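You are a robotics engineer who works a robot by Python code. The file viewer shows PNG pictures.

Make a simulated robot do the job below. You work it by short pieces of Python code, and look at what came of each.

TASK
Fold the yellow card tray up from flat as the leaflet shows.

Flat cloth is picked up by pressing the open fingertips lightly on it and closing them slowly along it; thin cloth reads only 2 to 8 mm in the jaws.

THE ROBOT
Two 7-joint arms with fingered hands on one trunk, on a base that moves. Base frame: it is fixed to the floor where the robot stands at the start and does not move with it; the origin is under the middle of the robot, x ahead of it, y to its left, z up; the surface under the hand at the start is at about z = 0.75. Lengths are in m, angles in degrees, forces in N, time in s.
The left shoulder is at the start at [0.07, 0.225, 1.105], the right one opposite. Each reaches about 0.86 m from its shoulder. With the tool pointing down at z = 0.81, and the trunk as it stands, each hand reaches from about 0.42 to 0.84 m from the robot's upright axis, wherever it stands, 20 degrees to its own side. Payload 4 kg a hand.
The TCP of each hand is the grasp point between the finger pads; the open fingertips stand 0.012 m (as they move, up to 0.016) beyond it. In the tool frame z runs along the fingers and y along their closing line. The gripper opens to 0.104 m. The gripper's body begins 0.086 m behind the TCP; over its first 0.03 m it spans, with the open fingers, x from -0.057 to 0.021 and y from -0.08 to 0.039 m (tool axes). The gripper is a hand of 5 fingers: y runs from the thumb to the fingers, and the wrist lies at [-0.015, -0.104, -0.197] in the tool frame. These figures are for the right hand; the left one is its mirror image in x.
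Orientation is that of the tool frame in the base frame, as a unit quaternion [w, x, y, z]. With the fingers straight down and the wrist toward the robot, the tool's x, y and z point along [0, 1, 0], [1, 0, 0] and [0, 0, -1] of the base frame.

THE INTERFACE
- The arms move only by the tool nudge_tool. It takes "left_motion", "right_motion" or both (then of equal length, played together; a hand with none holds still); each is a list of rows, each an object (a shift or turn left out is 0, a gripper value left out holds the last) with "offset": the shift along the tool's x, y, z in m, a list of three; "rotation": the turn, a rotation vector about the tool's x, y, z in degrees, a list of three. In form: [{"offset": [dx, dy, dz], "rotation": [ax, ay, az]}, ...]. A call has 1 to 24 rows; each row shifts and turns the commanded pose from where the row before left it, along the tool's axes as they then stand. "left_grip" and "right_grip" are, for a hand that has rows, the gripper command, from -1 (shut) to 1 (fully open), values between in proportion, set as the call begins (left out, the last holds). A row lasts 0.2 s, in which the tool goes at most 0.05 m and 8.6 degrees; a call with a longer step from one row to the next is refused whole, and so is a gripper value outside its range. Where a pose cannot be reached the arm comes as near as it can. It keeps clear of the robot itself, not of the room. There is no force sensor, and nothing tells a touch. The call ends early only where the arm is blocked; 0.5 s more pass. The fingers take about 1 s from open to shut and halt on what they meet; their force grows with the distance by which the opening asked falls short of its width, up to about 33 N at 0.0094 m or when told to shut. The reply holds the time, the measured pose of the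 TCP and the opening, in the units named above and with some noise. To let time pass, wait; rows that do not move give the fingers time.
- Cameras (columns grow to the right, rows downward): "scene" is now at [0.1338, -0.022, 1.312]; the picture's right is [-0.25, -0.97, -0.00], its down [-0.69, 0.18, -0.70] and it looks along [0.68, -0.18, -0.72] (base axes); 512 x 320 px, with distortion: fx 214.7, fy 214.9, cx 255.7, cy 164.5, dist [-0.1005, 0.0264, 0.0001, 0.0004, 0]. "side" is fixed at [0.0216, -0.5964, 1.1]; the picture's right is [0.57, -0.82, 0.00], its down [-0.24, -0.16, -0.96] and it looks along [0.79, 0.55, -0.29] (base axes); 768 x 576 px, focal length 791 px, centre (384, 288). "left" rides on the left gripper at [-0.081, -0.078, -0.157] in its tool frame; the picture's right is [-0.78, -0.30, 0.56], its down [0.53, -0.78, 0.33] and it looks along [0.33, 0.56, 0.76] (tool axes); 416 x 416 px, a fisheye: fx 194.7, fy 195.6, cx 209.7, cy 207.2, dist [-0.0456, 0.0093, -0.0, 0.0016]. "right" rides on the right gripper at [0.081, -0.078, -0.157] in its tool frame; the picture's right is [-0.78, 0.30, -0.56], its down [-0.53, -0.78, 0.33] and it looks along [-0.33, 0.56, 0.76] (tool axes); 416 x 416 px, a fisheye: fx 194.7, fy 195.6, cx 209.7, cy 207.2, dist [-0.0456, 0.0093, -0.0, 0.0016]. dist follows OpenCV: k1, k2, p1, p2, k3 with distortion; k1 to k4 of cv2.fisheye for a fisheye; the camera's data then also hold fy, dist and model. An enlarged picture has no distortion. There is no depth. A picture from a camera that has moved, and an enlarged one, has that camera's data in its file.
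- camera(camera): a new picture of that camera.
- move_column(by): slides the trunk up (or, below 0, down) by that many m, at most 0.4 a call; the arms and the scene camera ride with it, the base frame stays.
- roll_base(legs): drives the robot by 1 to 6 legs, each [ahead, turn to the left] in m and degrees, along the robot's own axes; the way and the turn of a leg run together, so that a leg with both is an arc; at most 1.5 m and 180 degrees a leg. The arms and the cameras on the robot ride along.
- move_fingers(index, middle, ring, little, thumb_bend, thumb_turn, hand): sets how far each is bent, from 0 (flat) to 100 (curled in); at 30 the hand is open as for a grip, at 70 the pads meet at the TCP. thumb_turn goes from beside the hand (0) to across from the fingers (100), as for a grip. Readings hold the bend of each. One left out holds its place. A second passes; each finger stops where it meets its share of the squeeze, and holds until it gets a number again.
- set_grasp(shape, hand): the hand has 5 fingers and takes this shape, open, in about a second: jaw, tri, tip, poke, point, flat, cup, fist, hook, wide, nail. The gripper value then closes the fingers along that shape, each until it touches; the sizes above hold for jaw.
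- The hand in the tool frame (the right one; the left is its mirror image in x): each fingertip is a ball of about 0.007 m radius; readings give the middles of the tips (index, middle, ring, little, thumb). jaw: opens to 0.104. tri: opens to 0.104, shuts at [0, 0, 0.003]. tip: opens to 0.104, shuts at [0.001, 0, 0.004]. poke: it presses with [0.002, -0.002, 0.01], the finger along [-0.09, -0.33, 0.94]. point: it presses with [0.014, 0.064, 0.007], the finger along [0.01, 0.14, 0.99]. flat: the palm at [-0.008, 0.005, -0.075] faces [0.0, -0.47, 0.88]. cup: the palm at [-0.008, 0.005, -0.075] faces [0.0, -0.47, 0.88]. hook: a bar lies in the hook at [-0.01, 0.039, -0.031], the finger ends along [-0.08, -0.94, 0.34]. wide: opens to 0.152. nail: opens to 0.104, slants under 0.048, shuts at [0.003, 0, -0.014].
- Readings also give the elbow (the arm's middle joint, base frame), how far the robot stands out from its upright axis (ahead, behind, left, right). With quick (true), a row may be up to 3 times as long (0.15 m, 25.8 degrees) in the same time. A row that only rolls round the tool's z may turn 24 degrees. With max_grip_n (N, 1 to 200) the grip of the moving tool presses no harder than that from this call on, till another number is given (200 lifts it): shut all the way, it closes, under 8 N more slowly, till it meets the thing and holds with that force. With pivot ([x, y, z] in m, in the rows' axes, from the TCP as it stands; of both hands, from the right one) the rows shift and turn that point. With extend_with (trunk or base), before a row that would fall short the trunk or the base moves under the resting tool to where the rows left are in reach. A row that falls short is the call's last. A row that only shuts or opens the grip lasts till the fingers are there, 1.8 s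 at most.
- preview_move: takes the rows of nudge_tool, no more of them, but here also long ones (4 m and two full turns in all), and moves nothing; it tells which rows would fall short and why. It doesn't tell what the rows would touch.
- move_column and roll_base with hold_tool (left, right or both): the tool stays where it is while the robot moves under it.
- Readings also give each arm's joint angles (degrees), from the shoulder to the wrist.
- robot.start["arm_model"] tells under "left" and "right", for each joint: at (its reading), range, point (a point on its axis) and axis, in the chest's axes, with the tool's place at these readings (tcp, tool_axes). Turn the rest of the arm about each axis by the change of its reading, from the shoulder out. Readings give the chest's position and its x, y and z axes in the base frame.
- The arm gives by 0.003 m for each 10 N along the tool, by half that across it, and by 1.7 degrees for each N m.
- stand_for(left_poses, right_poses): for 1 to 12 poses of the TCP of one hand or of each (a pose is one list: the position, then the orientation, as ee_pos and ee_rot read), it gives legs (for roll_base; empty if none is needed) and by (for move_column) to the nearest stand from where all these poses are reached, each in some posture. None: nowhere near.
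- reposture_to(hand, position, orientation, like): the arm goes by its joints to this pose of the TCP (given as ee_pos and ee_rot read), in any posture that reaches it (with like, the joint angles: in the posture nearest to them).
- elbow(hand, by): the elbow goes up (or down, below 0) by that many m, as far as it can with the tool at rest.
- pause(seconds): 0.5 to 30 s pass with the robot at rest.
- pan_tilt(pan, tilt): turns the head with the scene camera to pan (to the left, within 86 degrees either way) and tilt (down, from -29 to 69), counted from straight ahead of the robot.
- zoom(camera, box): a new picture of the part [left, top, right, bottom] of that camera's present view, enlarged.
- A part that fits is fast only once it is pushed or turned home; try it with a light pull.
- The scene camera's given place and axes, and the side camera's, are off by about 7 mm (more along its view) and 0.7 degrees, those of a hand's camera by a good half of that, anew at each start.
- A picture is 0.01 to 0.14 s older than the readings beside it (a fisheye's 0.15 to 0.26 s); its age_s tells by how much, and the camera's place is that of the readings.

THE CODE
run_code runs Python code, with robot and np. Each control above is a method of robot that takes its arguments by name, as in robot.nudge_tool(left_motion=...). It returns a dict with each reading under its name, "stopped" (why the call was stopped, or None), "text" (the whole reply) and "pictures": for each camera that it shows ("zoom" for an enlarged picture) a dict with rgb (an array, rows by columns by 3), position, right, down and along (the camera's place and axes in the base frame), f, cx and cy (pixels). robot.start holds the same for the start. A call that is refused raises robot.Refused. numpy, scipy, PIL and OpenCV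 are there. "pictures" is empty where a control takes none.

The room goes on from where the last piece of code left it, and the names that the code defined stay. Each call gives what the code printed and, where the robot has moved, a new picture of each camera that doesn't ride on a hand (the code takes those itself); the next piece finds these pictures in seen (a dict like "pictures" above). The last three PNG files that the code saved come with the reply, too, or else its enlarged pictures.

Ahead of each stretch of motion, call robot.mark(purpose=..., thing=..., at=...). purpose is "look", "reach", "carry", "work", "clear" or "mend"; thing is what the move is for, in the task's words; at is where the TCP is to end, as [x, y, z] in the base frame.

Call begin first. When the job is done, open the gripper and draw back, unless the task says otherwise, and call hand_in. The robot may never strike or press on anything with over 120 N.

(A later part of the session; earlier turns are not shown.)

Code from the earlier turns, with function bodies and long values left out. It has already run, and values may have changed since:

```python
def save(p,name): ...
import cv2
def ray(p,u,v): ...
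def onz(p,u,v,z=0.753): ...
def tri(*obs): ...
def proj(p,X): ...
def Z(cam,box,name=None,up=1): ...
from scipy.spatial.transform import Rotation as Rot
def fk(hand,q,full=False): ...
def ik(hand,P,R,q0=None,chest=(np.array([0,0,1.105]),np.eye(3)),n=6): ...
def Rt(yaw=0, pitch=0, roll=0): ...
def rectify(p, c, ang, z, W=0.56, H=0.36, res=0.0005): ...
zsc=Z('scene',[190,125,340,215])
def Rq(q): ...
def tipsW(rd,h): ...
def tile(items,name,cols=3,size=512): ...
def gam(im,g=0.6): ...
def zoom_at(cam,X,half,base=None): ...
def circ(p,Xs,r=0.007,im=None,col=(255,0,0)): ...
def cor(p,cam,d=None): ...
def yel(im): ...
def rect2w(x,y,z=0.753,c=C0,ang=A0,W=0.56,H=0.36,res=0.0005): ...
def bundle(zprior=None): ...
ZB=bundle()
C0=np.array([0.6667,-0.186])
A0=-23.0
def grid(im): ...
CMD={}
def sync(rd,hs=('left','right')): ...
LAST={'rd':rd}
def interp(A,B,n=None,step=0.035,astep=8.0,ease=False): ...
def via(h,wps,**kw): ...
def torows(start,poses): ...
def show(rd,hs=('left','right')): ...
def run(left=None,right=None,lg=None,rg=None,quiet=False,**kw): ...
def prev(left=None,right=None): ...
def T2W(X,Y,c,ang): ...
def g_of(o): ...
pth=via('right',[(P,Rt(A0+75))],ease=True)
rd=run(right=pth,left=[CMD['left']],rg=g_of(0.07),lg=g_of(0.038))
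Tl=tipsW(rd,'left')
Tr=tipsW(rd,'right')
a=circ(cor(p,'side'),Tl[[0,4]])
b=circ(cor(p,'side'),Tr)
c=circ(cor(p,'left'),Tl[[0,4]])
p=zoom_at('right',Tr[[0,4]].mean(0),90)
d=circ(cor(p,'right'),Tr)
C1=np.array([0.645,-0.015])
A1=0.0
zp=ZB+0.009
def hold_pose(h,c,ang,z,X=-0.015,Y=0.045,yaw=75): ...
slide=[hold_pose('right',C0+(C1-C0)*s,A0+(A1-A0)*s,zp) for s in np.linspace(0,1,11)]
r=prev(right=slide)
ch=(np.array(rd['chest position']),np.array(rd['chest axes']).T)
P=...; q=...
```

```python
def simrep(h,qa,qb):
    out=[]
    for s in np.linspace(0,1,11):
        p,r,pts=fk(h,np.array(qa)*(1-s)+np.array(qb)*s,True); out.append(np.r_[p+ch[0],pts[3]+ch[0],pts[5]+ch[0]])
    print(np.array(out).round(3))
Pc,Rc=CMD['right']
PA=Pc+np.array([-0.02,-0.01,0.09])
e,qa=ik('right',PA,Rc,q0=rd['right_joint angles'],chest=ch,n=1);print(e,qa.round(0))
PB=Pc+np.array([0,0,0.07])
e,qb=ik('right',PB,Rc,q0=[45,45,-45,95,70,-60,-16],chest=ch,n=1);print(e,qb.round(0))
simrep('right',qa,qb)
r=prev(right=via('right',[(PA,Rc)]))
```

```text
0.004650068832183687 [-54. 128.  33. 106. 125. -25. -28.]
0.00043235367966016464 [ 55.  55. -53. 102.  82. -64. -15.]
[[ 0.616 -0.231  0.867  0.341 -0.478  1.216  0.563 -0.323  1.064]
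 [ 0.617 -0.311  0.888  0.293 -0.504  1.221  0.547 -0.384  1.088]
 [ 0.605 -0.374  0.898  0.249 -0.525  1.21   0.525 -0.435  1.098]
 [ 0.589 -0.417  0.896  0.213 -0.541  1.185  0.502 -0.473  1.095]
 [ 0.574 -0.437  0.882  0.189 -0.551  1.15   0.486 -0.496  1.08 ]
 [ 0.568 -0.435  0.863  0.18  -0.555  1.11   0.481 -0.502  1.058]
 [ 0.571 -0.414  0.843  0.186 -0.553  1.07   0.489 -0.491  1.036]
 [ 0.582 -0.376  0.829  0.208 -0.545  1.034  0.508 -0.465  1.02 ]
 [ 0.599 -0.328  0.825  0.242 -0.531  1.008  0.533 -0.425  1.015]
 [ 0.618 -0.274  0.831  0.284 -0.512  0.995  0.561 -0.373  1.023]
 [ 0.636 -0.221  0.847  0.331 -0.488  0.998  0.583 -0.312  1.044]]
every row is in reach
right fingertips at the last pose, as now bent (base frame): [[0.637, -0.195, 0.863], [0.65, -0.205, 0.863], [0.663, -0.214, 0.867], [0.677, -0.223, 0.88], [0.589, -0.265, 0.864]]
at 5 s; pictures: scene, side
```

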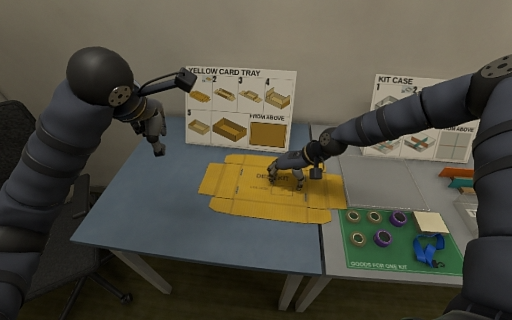

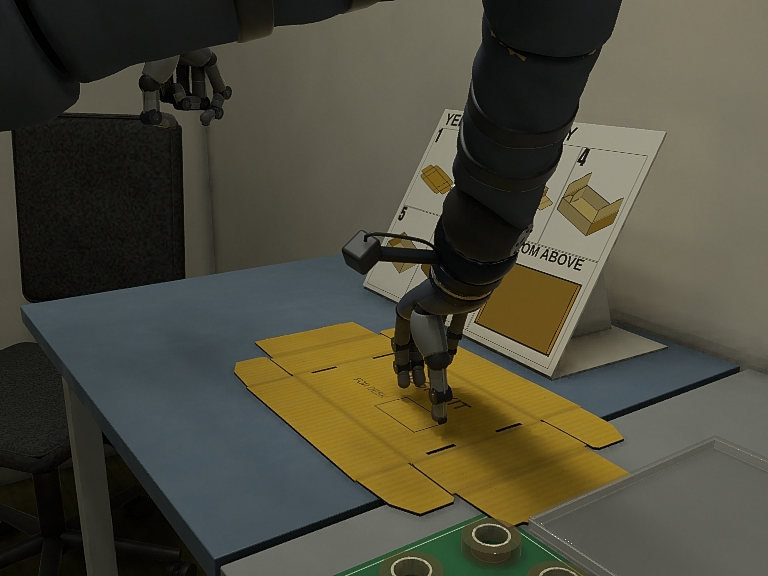

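```python
def quat(R):
    x,y,z,w=Rot.from_matrix(R).as_quat(); return [float(w),float(x),float(y),float(z)]
robot.mark(purpose='reach',thing='yellow card tray',at=list(Pc))
rd=run(right=via('right',[(PA,Rc)]))
try:
    rd=robot.reposture_to(hand='right',position=[float(x) for x in PB],orientation=quat(Rc),like=[float(x) for x in qb])
    CMD['right']=(PB,Rc); show(rd)
except robot.Refused as e: print('refused',e)
r=prev(right=via('right',[(Pc,Rc)])+slide)
```

```text
right pos [ 0.6169 -0.2328  0.8681] err mm [ 1.6 -1.2  1.2] rot err [-0.1 -0.1 -0.2] open 0.0721 bend [43.0, 43.0, 43.0, 43.0, 42.0, 99.0]
   q [-50.1, 132.6, 26.6, 105.7, 136.4, -20.9, -36.5] tips [[0.006, 0.0418, 0.0041], [-0.0108, 0.0424, 0.0039], [-0.0266, 0.0432, 0.0001], [-0.0427, 0.044, -0.0126], [-0.0006, -0.0425, 0.0029]]
t 6.1 stopped None
left pos [0.6312 0.0875 1.0141] err mm [ 0.3 -0.3 -0.4] rot err [0. 0. 0.] open 0.0384 bend [66.0, 93.0, 95.0, 96.0, 44.0, 100.0]
   q [69.8, 21.2, -45.0, 109.8, 41.4, -115.1, 55.0] tips [[-0.0019, 0.0258, -0.0135], [0.0089, -0.0035, -0.0466], [0.0248, -0.0066, -0.0548], [0.0369, -0.0079, -0.0621], [-0.001, -0.0274, -0.015]]
right pos [ 0.636  -0.2215  0.8468] err mm [ 0.7  0.1 -0.1] rot err [0.3 0.  0.2] open 0.0721 bend [43.0, 43.0, 43.0, 43.0, 42.0, 99.0]
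   q [52.8, 54.6, -51.1, 101.4, 80.7, -64.6, -15.7] tips [[0.006, 0.0418, 0.0041], [-0.0108, 0.0424, 0.0039], [-0.0266, 0.0432, 0.0001], [-0.0427, 0.044, -0.0126], [-0.0006, -0.0425, 0.0029]]
t 10.1 stopped None
every row is in reach
right fingertips at the last pose, as now bent (base frame): [[0.635, -0.018, 0.761], [0.651, -0.022, 0.761], [0.667, -0.025, 0.765], [0.683, -0.029, 0.778], [0.619, -0.102, 0.762]]
at 10 s; pictures: scene, side
```

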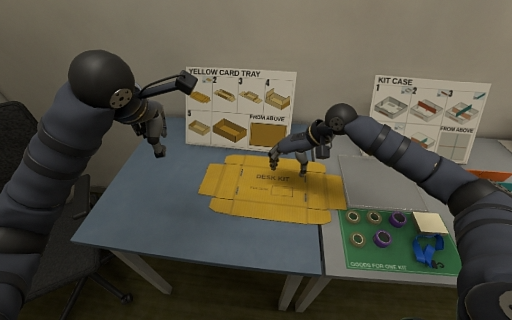

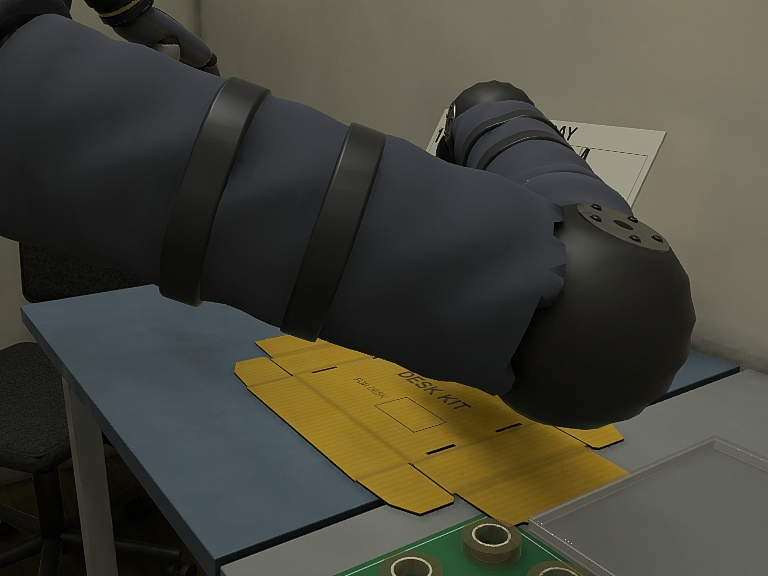

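```python
Rh=Rt(A0+75,0.7)
robot.mark(purpose='reach',thing='yellow card tray',at=[Pc[0],Pc[1],0.765])
rd=run(right=via('right',[(np.r_[Pc[:2],0.774],Rh)],ease=True)+interp((np.r_[Pc[:2],0.774],Rh),(np.r_[Pc[:2],0.765],Rh),n=2))
print(tipsW(rd,'right'))
```

```text
right pos [ 0.6372 -0.2217  0.7647] err mm [ 1.9 -0.1 -0.3] rot err [ 0.2  0.1 -0.1] open 0.0721 bend [43.0, 43.0, 43.0, 43.0, 42.0, 99.0]
   q [44.6, 52.7, -53.1, 96.7, 77.1, -55.2, -21.0] tips [[0.006, 0.0418, 0.0041], [-0.0108, 0.0424, 0.0039], [-0.0266, 0.0432, 0.0001], [-0.0427, 0.044, -0.0126], [-0.0006, -0.0425, 0.0029]]
t 11.4 stopped None
[[ 0.6583 -0.185   0.7612]
 [ 0.6719 -0.1949  0.7614]
 [ 0.6848 -0.2041  0.7651]
 [ 0.6979 -0.2135  0.7778]
 [ 0.6115 -0.2555  0.7612]]
at 11 s; pictures: scene, side
```

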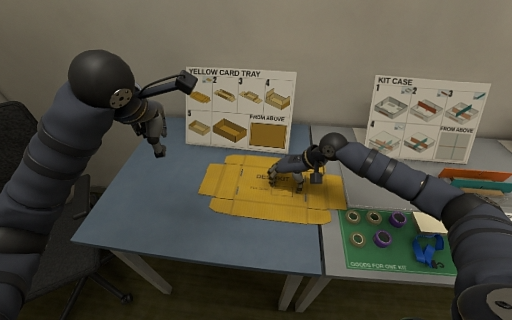

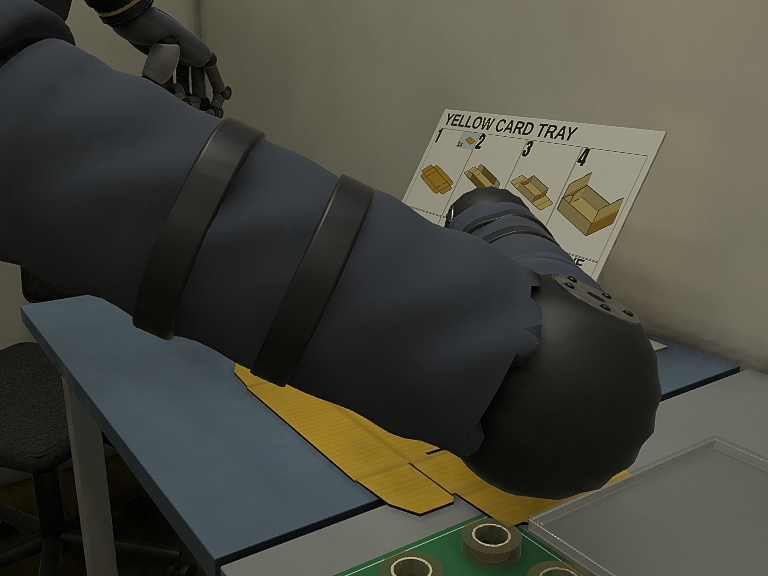

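```python
for z in (0.7625,0.760):
    t0=np.array(rd['right_fingertips'])
    rd=run(right=[(np.r_[Pc[:2],z],Rh)])
    print(tipsW(rd,'right')[:,2])
    if np.abs(np.array(rd['right_fingertips'])-t0).max()>0.0006: break
```

```text
right pos [ 0.6374 -0.2214  0.7644] err mm [2.1 0.2 1.9] rot err [-0.1  0.   0.1] open 0.0719 bend [43.0, 43.0, 43.0, 43.0, 42.0, 99.0]
   q [44.7, 52.6, -53.2, 96.6, 76.9, -55.4, -20.9] tips [[0.006, 0.0418, 0.0041], [-0.0108, 0.0424, 0.0039], [-0.0266, 0.0432, 0.0001], [-0.0427, 0.044, -0.0126], [0.0002, -0.0444, 0.0029]]
t 12.0 stopped None
[0.7607 0.761  0.7648 0.7775 0.761 ]
at 12 s; pictures: scene, side
```

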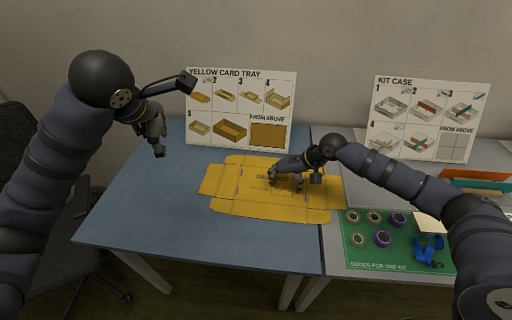

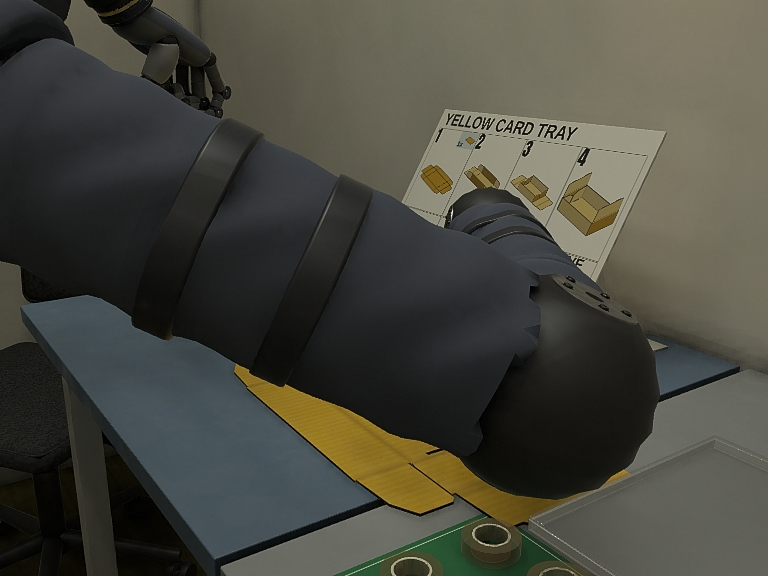

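```python
ZB=bundle((0.7535,0.0006))
def hold_pose(h,c,ang,z,X=-0.015,Y=0.045,yaw=75,pitch=-0.2):
    s=1 if h=='left' else -1
    return (np.r_[T2W(X,s*Y,c,ang),z],Rt(ang-s*yaw,pitch))
zp=0.762
ss=[0,0.03,0.09,0.17,0.26,0.33]
robot.mark(purpose='carry',thing='yellow card tray',at=list(hold_pose('right',C1,A1,zp)[0]))
rd=run(right=[hold_pose('right',C0+(C1-C0)*s,A0+(A1-A0)*s,zp) for s in ss])
sc=cor(Z('scene',[160,125,360,250]),'scene')
s=0.33
tile([grid(rectify(sc,C0+(C1-C0)*s,A0+(A1-A0)*s,ZB))],'a.png',1)
```

```text
scene [-2.1751 -5.8872  2.356 ] [ 0.7575 -0.546   0.465 ]
side [ 1.6633  0.1649 -5.1289] [ 0.1603  0.3714 -0.0169]
left [-3.732   1.4249  3.0342] [ 0.0504 -0.0659  0.3452]
right [ 1.3053 -0.4476  9.1376] [-0.1771  0.2106  0.0708]
z 0.7537636280195341 0.0005656183573655772 cost 16.530626487795672 [-0.8  0.   0.8 -0.5 -0.8 -0.8 -0.1 -0.5 -1.3  0.3 -0.3  0.4]
right pos [ 0.6341 -0.1688  0.7653] err mm [1.  0.2 3.3] rot err [ 0.1 -0.3 -0.2] open 0.0692 bend [43.0, 44.0, 43.0, 43.0, 43.0, 99.0]
   q [48.6, 46.8, -57.0, 96.1, 76.3, -58.1, -22.5] tips [[0.0057, 0.0432, 0.0022], [-0.0109, 0.0405, 0.0043], [-0.0266, 0.0432, 0.0001], [-0.0427, 0.044, -0.0126], [0.0007, -0.0431, 0.0029]]
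t 13.7 stopped None
at 14 s; pictures: scene, side, a.png
```

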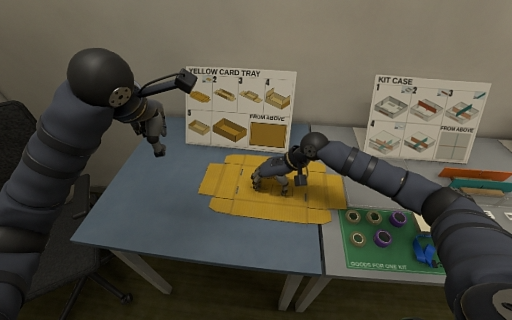

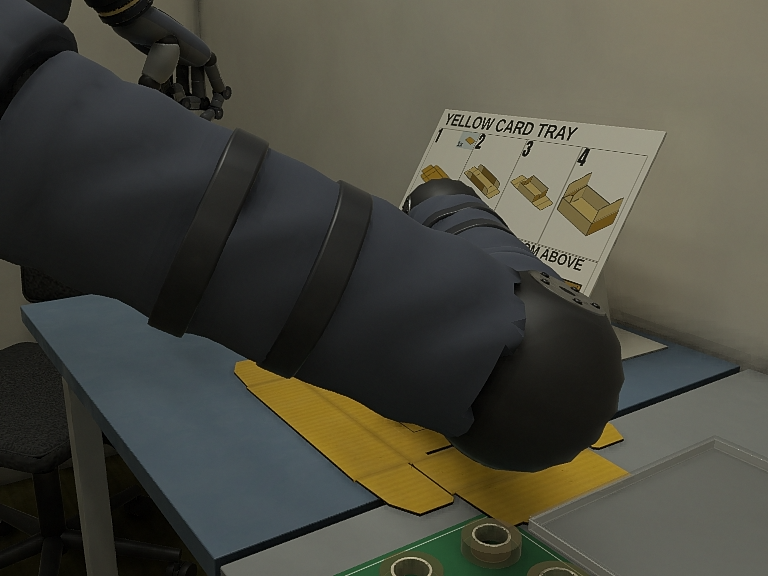

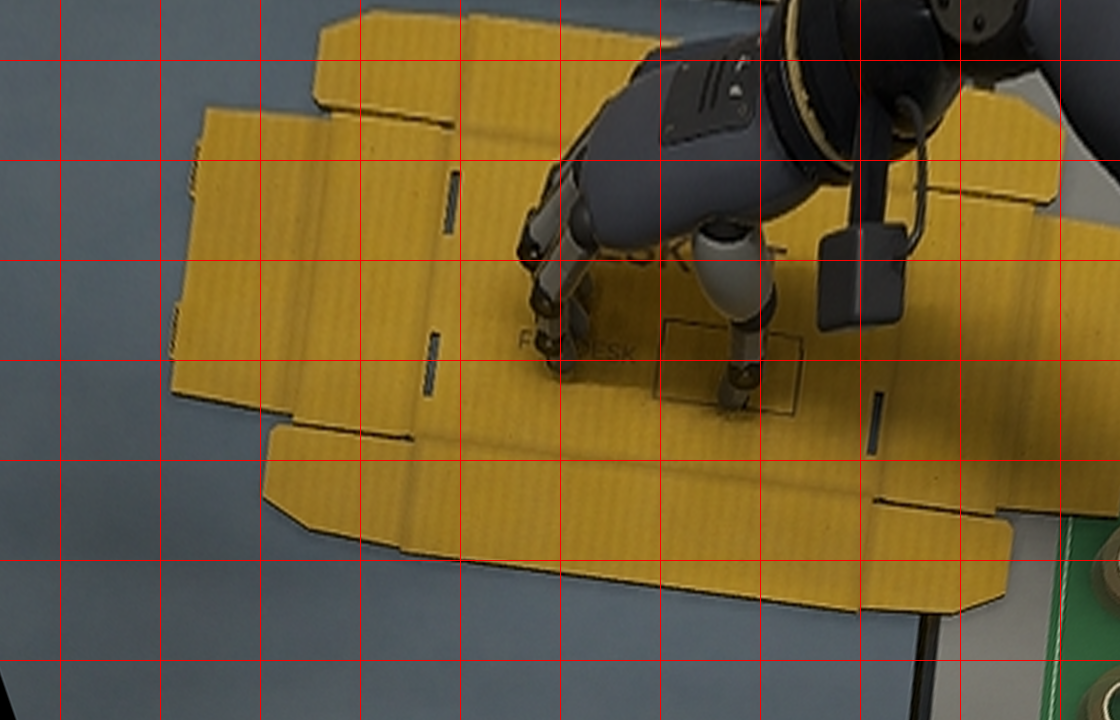

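```python
robot.mark(purpose='mend',thing='yellow card tray',at=list(hold_pose('right',C0,A0,0.77,X=-0.012,Y=0.0,yaw=80)[0]))
rd=run(right=via('right',[(CMD['right'][0]+[0,0,0.008],CMD['right'][1]),hold_pose('right',C0,A0,0.772,X=-0.012,Y=0.0,yaw=80)]),quiet=True)
rd=robot.set_grasp(shape='wide',hand='right'); show(rd,['right'])
Tr=tipsW(rd,'right');print(Tr)
p=zoom_at('scene',Tr[[0,4]].mean(0),50); b=circ(cor(p,'scene'),Tr)
p=zoom_at('right',Tr[0],50); d=circ(cor(p,'right'),Tr)
tile([b,d],'a.png',2)
```

```text
right pos [ 0.6544 -0.1802  0.7727] err mm [-1.3  1.1  0.7] rot err [0.1 0.  0. ] open 0.1513 bend [15.0, 17.0, 14.0, 4.0, 0.0, 100.0]
   q [50.3, 45.7, -56.1, 92.2, 77.2, -59.3, -22.9] tips [[0.0057, 0.0824, -0.0143], [-0.011, 0.0819, -0.0124], [-0.0282, 0.0822, -0.0159], [-0.0449, 0.0734, -0.0335], [-0.0021, -0.0822, -0.0145]]
t 15.6 stopped None
[[ 0.6945 -0.108   0.7868]
 [ 0.7083 -0.1175  0.7849]
 [ 0.7229 -0.1266  0.7884]
 [ 0.7321 -0.143   0.806 ]
 [ 0.6114 -0.2503  0.7874]]
at 16 s; pictures: scene, side, a.png
```

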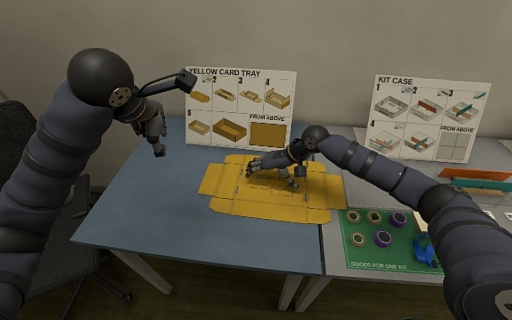

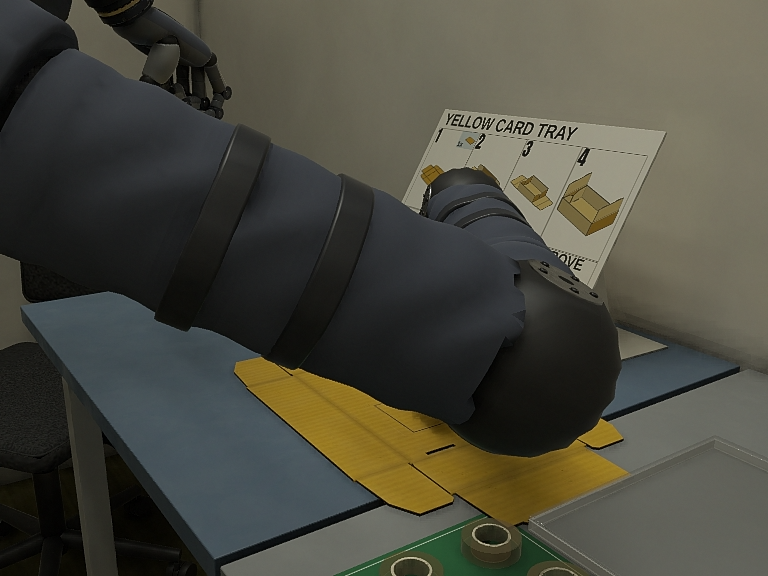

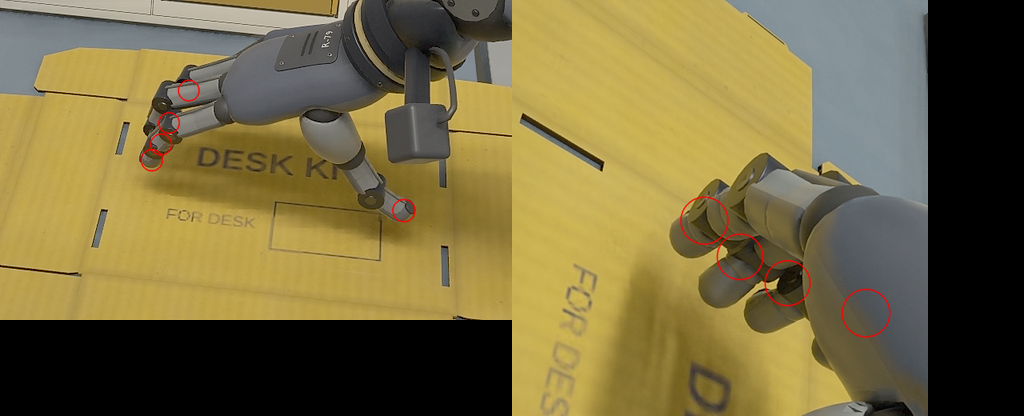

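```python
zp=0.743
hp=lambda s,z=zp: hold_pose('right',C0+(C1-C0)*s,A0+(A1-A0)*s,z,X=-0.012,Y=0.0,yaw=80,pitch=0.5)
robot.mark(purpose='reach',thing='yellow card tray',at=list(hp(0)[0]))
rd=run(right=[hp(0,0.756),hp(0,0.748),hp(0)])
print(tipsW(rd,'right'))
robot.mark(purpose='carry',thing='yellow card tray',at=list(hp(1)[0]))
rd=run(right=[hp(s) for s in (0.02,0.06,0.11,0.15)])
print(tipsW(rd,'right'))
sc=cor(Z('scene',[160,125,360,250]),'scene')
s=0.15
tile([grid(rectify(sc,C0+(C1-C0)*s,A0+(A1-A0)*s,ZB))],'a.png',1)
```

```text
right pos [ 0.655  -0.1812  0.7461] err mm [-0.7  0.1  3.1] rot err [0.2 0.1 0.1] open 0.1516 bend [14.0, 16.0, 13.0, 0.0, 0.0, 100.0]
   q [47.7, 44.8, -56.4, 89.6, 77.0, -56.1, -25.9] tips [[0.0057, 0.0824, -0.0143], [-0.0112, 0.0836, -0.014], [-0.028, 0.0834, -0.0168], [-0.0447, 0.0775, -0.037], [-0.0004, -0.0838, -0.015]]
t 16.5 stopped None
[[ 0.6949 -0.1091  0.7614]
 [ 0.7097 -0.1172  0.761 ]
 [ 0.7237 -0.1266  0.7638]
 [ 0.7345 -0.1408  0.7838]
 [ 0.6098 -0.252   0.7601]]
right pos [ 0.6532 -0.1572  0.7444] err mm [ 1.1 -0.9  1.4] rot err [ 0.2 -0.4 -0.2] open 0.152 bend [14.0, 15.0, 13.0, 0.0, 0.0, 100.0]
   q [48.3, 42.3, -57.2, 89.7, 76.3, -56.7, -26.7] tips [[0.0057, 0.0824, -0.0143], [-0.011, 0.0848, -0.0138], [-0.028, 0.0834, -0.0168], [-0.0447, 0.0775, -0.037], [0.0005, -0.084, -0.0159]]
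t 17.8 stopped None
[[ 0.689  -0.083   0.76  ]
 [ 0.7047 -0.0892  0.7596]
 [ 0.7187 -0.0989  0.7626]
 [ 0.7301 -0.1126  0.7828]
 [ 0.6109 -0.23    0.759 ]]
at 18 s; pictures: scene, side, a.png
```

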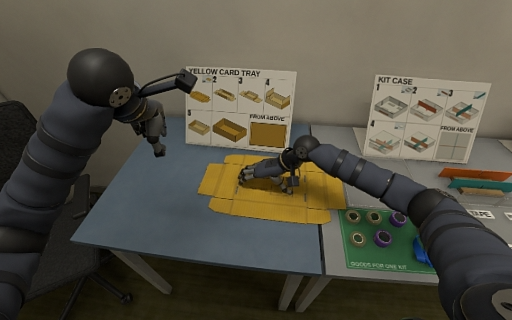

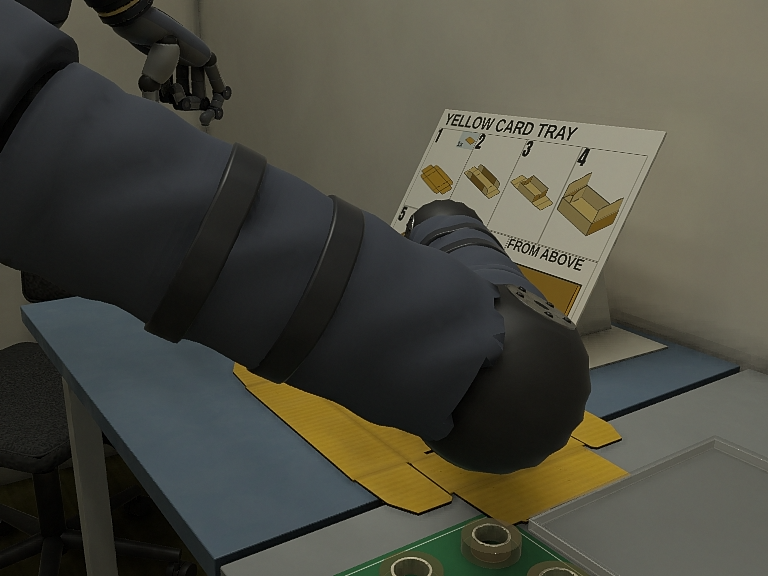

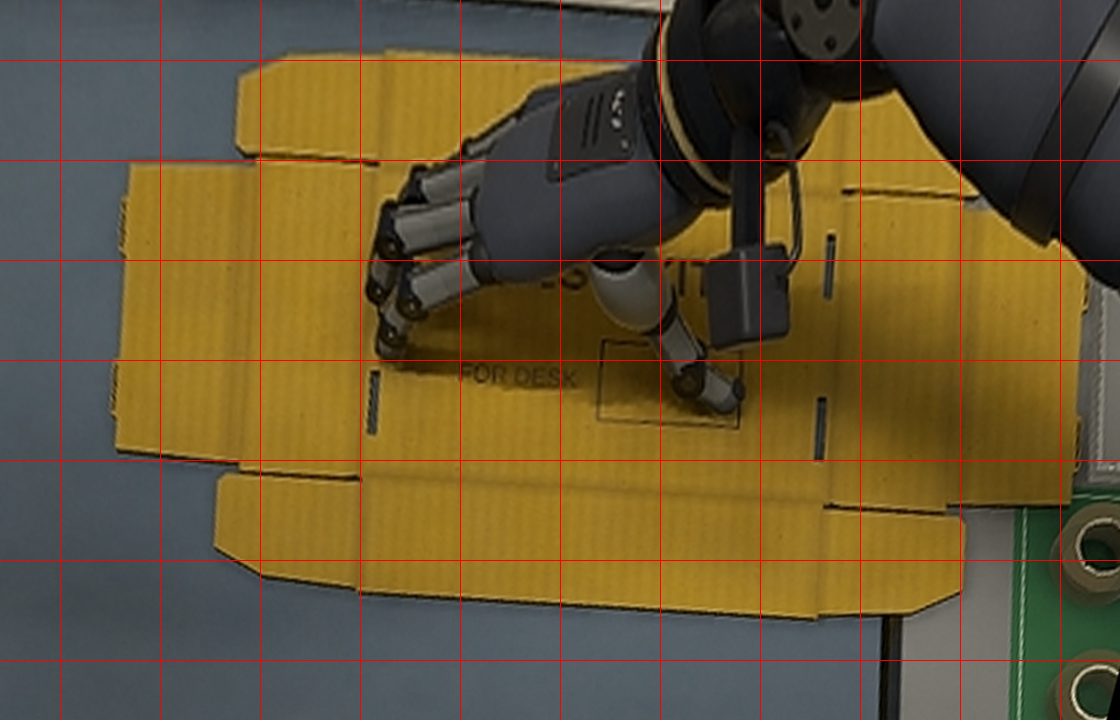

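```python
def fit_blank(p,c,ang,excl=None):
    # match the flat outline in a rectified picture; returns centre and angle
    im=rectify(p,c,ang,ZB); tgt=yel2(im); 
    mask=(im.sum(2)>10).astype('uint8')
    f=im.astype(float); dark=(f[...,0]<95)&(np.abs(f[...,0]-f[...,2])<22)
    mask[dark]=0
    if excl is not None: mask[excl]=0
    mask=cv2.erode(mask,np.ones((9,9)))
    M=np.eye(2,3,dtype=np.float32)
    for sg in (8,3,1):
        cc,M=cv2.findTransformECC(cv2.GaussianBlur(REF,(0,0),sg),cv2.GaussianBlur(tgt,(0,0),sg),M,cv2.MOTION_EUCLIDEAN,(3,100,1e-6),mask,1)
    x,y=M@np.array([560,360,1]); return rect2w(x,y,ZB,c,ang)[:2],ang-np.degrees(np.arctan2(M[1,0],M[0,0])),cc
def yel2(im):
    f=im.astype(np.float32); return np.clip((f[...,0]-f[...,2])/(f[...,0]+f[...,2]+5)*2.2,0,1).astype(np.float32)
im0=rectify(cor(zsc,'scene'),C0,A0,ZB); REF=yel2(im0)
tile([grid(im0)],'b.png',1)
Cb,Ab,cc=fit_blank(sc,C0,A0);print(Cb,Ab,cc)
hR=hold_pose('right',Cb,Ab,0.761,X=-0.005,Y=0.05)
robot.mark(purpose='reach',thing='yellow card tray',at=list(hR[0]))
rd=run(right=via('right',[(CMD['right'][0]+[-0.004,-0.01,0.03],CMD['right'][1])]),quiet=True)
rd=robot.move_fingers(index=92,hand='left'); show(rd,['left'])
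```

```text
[ 0.666  -0.1838] -23.008495 0.9856433828250349
left pos [0.6311 0.0876 1.0144] err mm [ 0.2 -0.2 -0.1] rot err [0. 0. 0.] open 0.0137 bend [88.0, 93.0, 95.0, 96.0, 44.0, 100.0]
   q [70.1, 21.1, -44.8, 109.7, 41.5, -115.3, 55.0] tips [[-0.0049, -0.0101, -0.0375], [0.0089, -0.0035, -0.0466], [0.0248, -0.0066, -0.0548], [0.0369, -0.0079, -0.0621], [-0.001, -0.0274, -0.015]]
t 19.8 stopped None
at 20 s; pictures: scene, side, b.png
```

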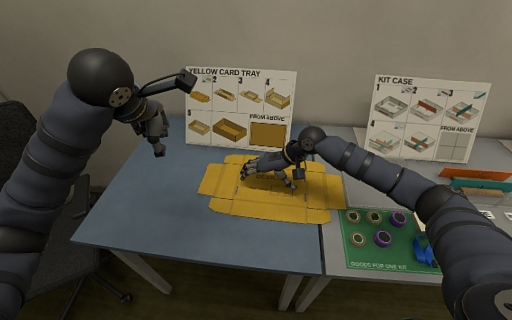

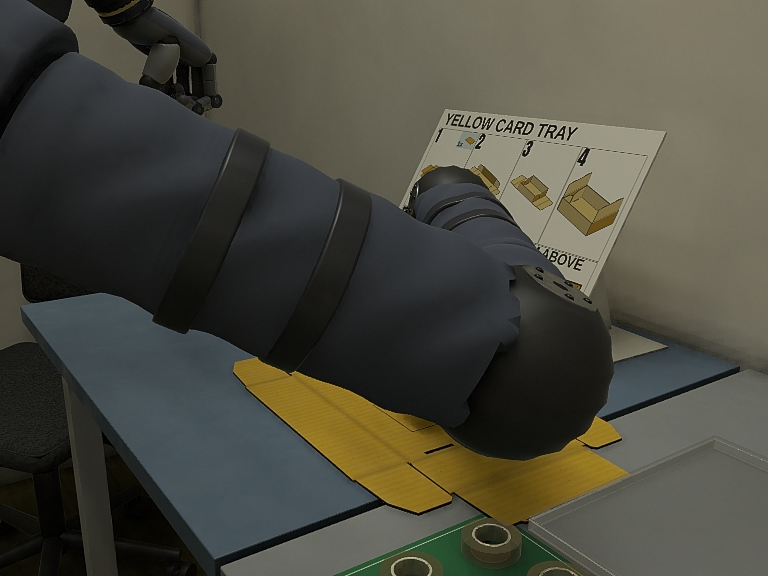

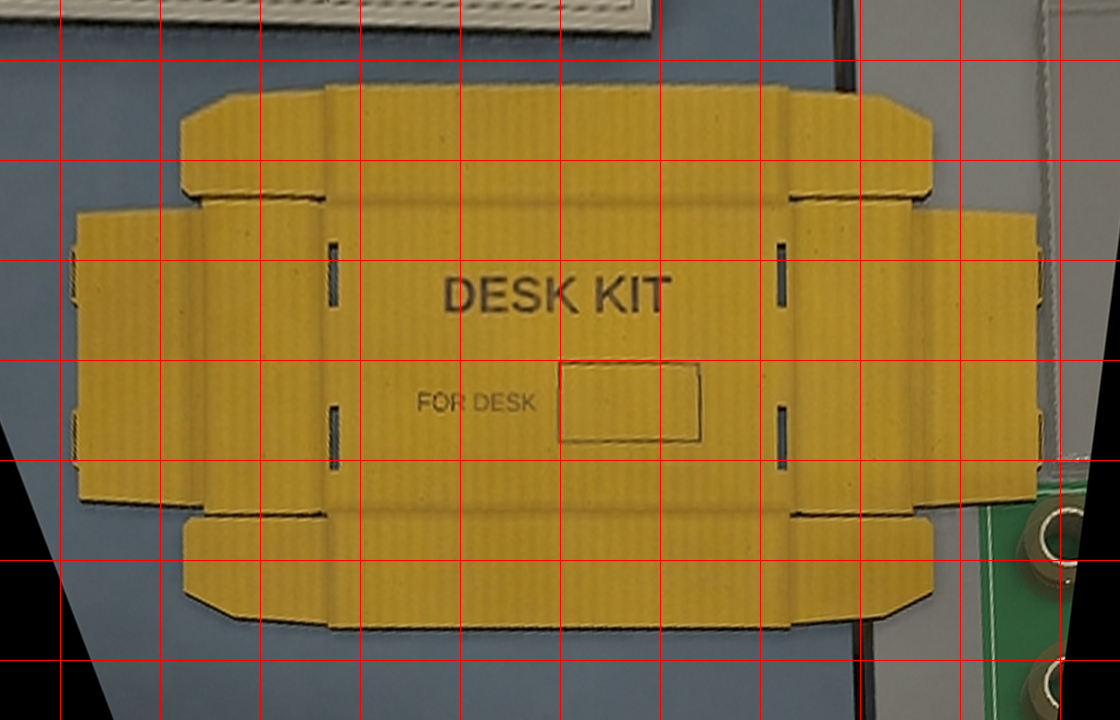

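```python
Cb=T2W(0.002,0.001,Cb,Ab); ZT=0.7505
def W(X,Y,z): return np.r_[T2W(X,Y,Cb,Ab),z]
def at(tip,Pw,R): return (np.array(Pw)-R@np.array(tip),R)
hR=hold_pose('right',Cb,Ab,0.761,X=-0.005,Y=0.05)
TH=np.array(rd['left_fingertips'][4]); RL=Rt(Ab-5)
pl=via('left',[at(TH,W(-0.153,0.08,ZT+0.0075+0.010),RL)],ease=True)
pr=via('right',[(hR[0]+[0,0,0.018],hR[1])],n=4)+interp((hR[0]+[0,0,0.018],hR[1]),hR,n=4,ease=True)
prev(left=pl,right=pr)
robot.mark(purpose='reach',thing='near long wall of the yellow card tray',at=list(pl[-1][0]))
rd=run(left=pl,right=pr,rg=g_of(0.07))
print(tipsW(rd,'right'));Tl=tipsW(rd,'left');print(Tl)
def line(im,p,pts,col=(0,255,0)):
    uv=proj(p,np.array(pts)); cv2.polylines(im,[(uv*16).astype(np.int32)],False,col,1,cv2.LINE_AA,4); return im
def look(cam,X,half,tips=None,lines=(),g=0.7):
    p=cor(zoom_at(cam,X,half),cam); im=gam(p['rgb'],g).copy()
    if tips is not None: circ(p,tips,im=im)
    for l in lines: line(im,p,l)
    LAST[cam]=p
    return im
edge=[W(-0.135,-0.115,ZB),W(-0.135,0.115,ZB)]
tile([look('left',Tl[4],55,Tl[[4]],[edge]),look('right',Tl[4],40,Tl[[4]],[edge]),look('scene',Tl[4],42,Tl[[4]],[edge]),look('side',Tl[4],64,Tl[[4]],[edge])],'a.png',2)
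```

```text
Traceback (most recent call last):
  File "code23", line 9, in <module>
    prev(left=pl,right=pr)
    ~~~~^^^^^^^^^^^^^^^^^^
  File "code12", line 53, in prev
    r=robot.preview_move(**a); print(r['text'][:900]); return r
Refused: give rows for one hand, or as many for the one as for the other
at 20 s; pictures: none, as the robot has not moved
```

```python
def prev(left=None,right=None):
    a={};n=min(24,max(len(left or []),len(right or [])))
    for h,ps in (('left',left),('right',right)):
        if ps: a[h+'_motion']=torows(CMD[h],(list(ps)+[ps[-1]]*n)[:n])
    r=robot.preview_move(**a); print(r['text'].split('\n')[0][:700]); return 'every row is in reach' in r['text']
def line(im,p,pts,col=(0,255,0)):
    uv=proj(p,np.array(pts)); cv2.polylines(im,[(uv*16).astype(np.int32)],False,col,1,cv2.LINE_AA,4); return im
def look(cam,X,half,tips=None,lines=(),g=0.7):
    p=cor(zoom_at(cam,X,half),cam); im=gam(p['rgb'],g).copy()
    if tips is not None: circ(p,tips,im=im)
    for l in lines: line(im,p,l)
    LAST[cam]=p
    return im
if prev(left=pl,right=pr):
    robot.mark(purpose='reach',thing='near long wall of the yellow card tray',at=list(pl[-1][0]))
    rd=run(left=pl,right=pr,rg=g_of(0.07))
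    print(tipsW(rd,'right'));Tl=tipsW(rd,'left');print(Tl)
    edge=[W(-0.135,-0.115,ZB),W(-0.135,0.115,ZB)]
    tile([look('left',Tl[4],55,Tl[[4]],[edge]),look('right',Tl[4],40,Tl[[4]],[edge]),look('scene',Tl[4],42,Tl[[4]],[edge]),look('side',Tl[4],64,Tl[[4]],[edge])],'a.png',2)
```

```text
every row is in reach
left pos [ 0.5833 -0.0593  0.754 ] err mm [-0.   2.9  1. ] rot err [-0.2  0.   0.1] open 0.0162 bend [92.0, 93.0, 95.0, 96.0, 44.0, 100.0]
   q [52.3, 16.5, -74.8, 102.3, 26.7, -75.4, 51.4] tips [[-0.0041, -0.0152, -0.0434], [0.0089, -0.0035, -0.0466], [0.0248, -0.0066, -0.0548], [0.0369, -0.0079, -0.0621], [-0.001, -0.0274, -0.015]]
right pos [ 0.6443 -0.2281  0.7638] err mm [ 0.2 -0.3  2.8] rot err [ 0.6 -0.5 -0.1] open 0.1003 bend [31.0, 31.0, 31.0, 30.0, 20.0, 97.0]
   q [45.6, 52.2, -53.2, 94.3, 78.1, -55.6, -22.8] tips [[0.0063, 0.0576, 0.0036], [-0.0112, 0.0582, 0.0033], [-0.027, 0.0579, 0.0003], [-0.0438, 0.0569, -0.0187], [0.0002, -0.0593, 0.0019]]
t 22.8 stopped None
[[ 0.6749 -0.1788  0.7608]
 [ 0.689  -0.1892  0.7611]
 [ 0.7013 -0.1992  0.7641]
 [ 0.7137 -0.2105  0.7831]
 [ 0.6076 -0.2746  0.7613]]
[[ 0.568  -0.0557  0.7974]
 [ 0.5844 -0.0497  0.8006]
 [ 0.5891 -0.0341  0.8087]
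 [ 0.5936 -0.0228  0.816 ]
 [ 0.5586 -0.0473  0.769 ]]
at 23 s; pictures: scene, side, a.png
```

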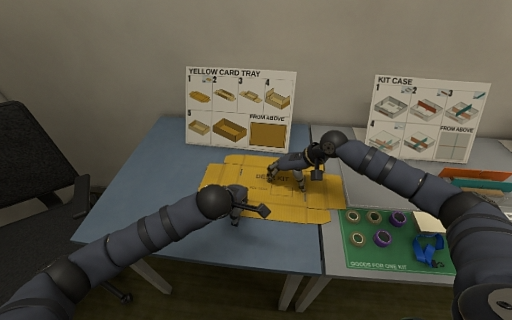

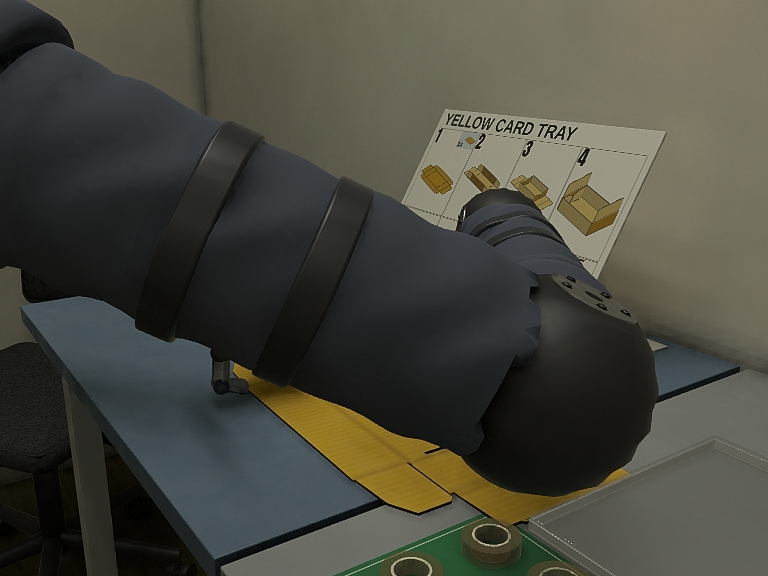

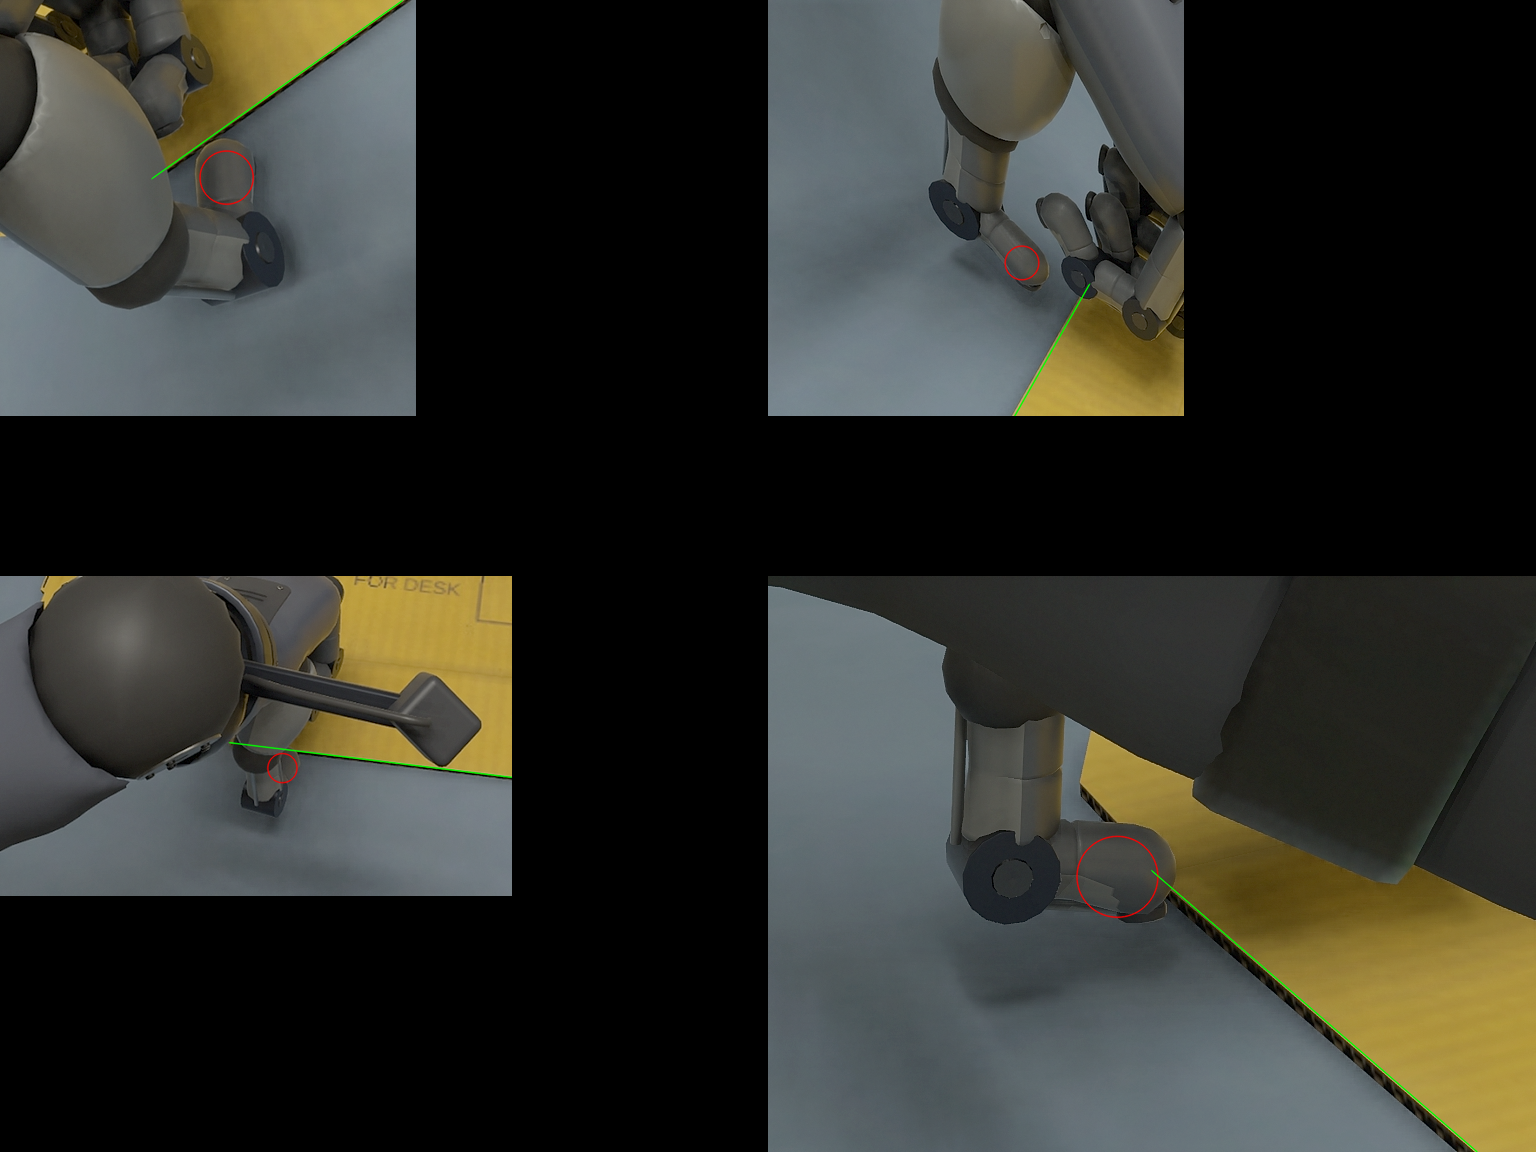

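```python
sync(rd,['left'])
def W2T(P):
    a=np.radians(Ab); d=np.atleast_2d(P)[:,:2]-Cb
    return np.c_[d@[np.cos(a),np.sin(a)],d@[-np.sin(a),np.cos(a)],np.atleast_2d(P)[:,2]]
tp=lambda X,z,Y=0.08: at(TH,W(X,Y,z),RL)
robot.mark(purpose='work',thing='near long wall of the yellow card tray',at=list(tp(-0.140,0.7573)[0]))
rd=run(left=[tp(-0.151,0.762),tp(-0.149,0.7573),tp(-0.146,0.7573),tp(-0.143,0.7573),tp(-0.140,0.7573)])
Tl=tipsW(rd,'left');print(W2T(Tl[4]))
tile([look('left',Tl[4],35,None,[edge]),look('right',Tl[4],35,None,[edge]),look('side',Tl[4],64,Tl[[4]],[edge])],'a.png',3)
```

```text
left pos [ 0.5965 -0.0688  0.7428] err mm [ 1.2 -1.5  0.5] rot err [-0.1  0.1  0. ] open 0.0164 bend [92.0, 93.0, 95.0, 96.0, 44.0, 100.0]
   q [52.1, 14.5, -74.9, 97.6, 26.5, -72.9, 50.1] tips [[-0.0041, -0.0152, -0.0434], [0.0089, -0.0035, -0.0466], [0.0248, -0.0066, -0.0548], [0.0369, -0.0079, -0.0621], [-0.0011, -0.0281, -0.0145]]
t 24.3 stopped None
[[-0.139   0.0791  0.7573]]
at 24 s; pictures: scene, side
```

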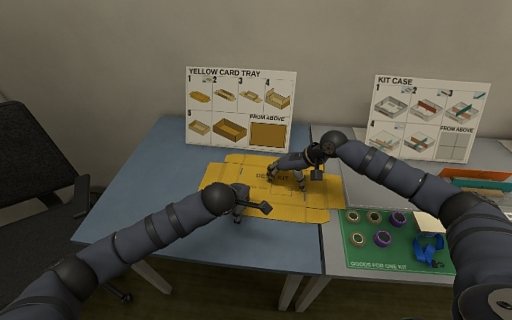

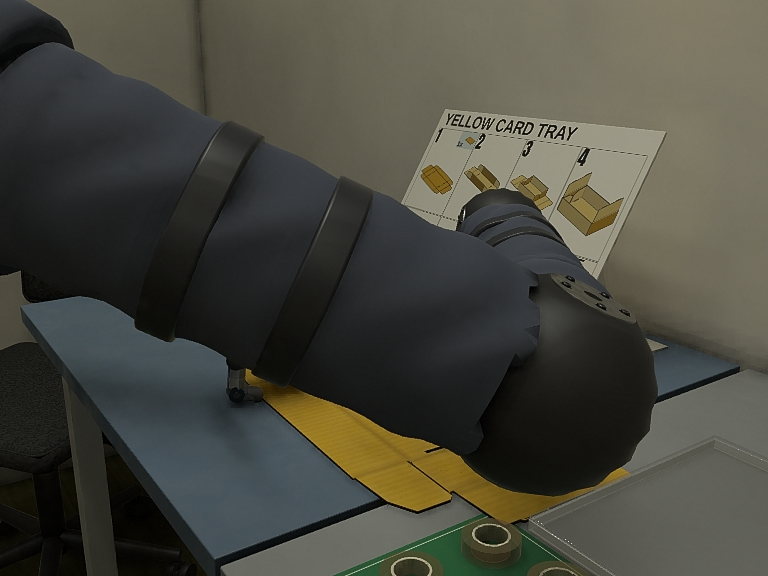

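View /workdir/runs/start0/a.png

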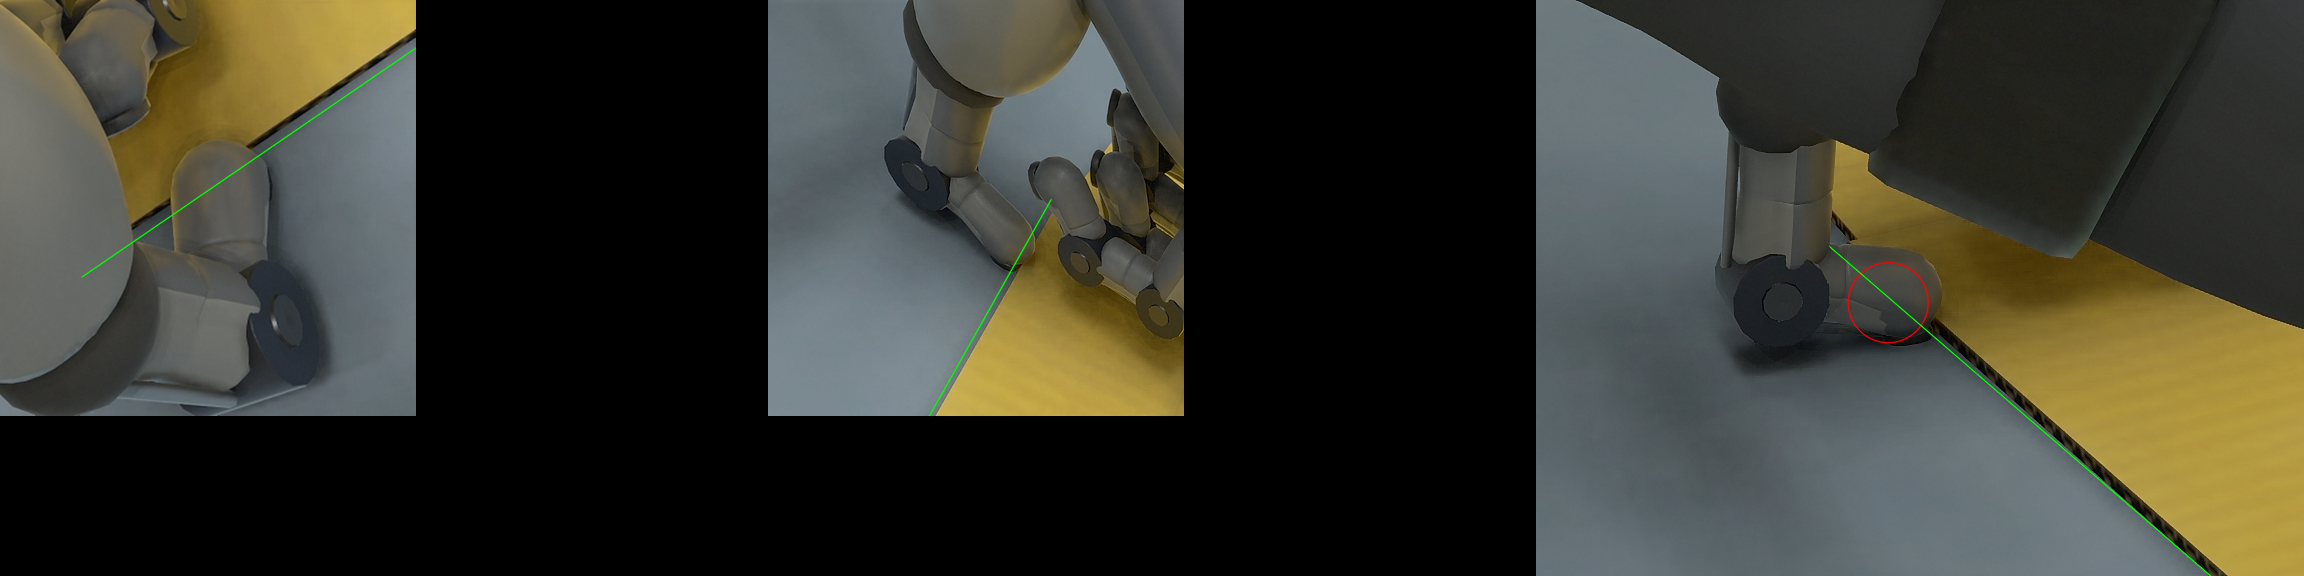

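```python
def arc0(th,x0=-0.140,z0=0.7573,r=0.0585,shr=0.0):
    t=np.radians(th); return tp(x0+r*(1-np.cos(t))+shr*np.cos(t),z0+(r-shr)*np.sin(t))
robot.mark(purpose='work',thing='near long wall of the yellow card tray',at=list(arc0(14)[0]))
rd=run(left=[arc0(3,shr=0.0005),arc0(8,shr=0.001),arc0(14,shr=0.001)])
Tl=tipsW(rd,'left');print(W2T(Tl[4]))
tile([look('left',Tl[4],35,None,[edge]),look('side',Tl[4],64,None,[edge])],'a.png',2)
```

```text
left pos [ 0.5991 -0.0709  0.7544] err mm [ 1.3 -2.5 -1.8] rot err [-0.2  0.1  0.1] open 0.0161 bend [92.0, 93.0, 95.0, 96.0, 45.0, 100.0]
   q [53.9, 14.3, -75.0, 98.0, 27.8, -73.9, 50.5] tips [[-0.0041, -0.0152, -0.0434], [0.0089, -0.0035, -0.0466], [0.0248, -0.0066, -0.0548], [0.0369, -0.0079, -0.0621], [-0.001, -0.0267, -0.0153]]
t 25.4 stopped None
[[-0.1344  0.0781  0.7697]]
at 25 s; pictures: scene, side, a.png
```

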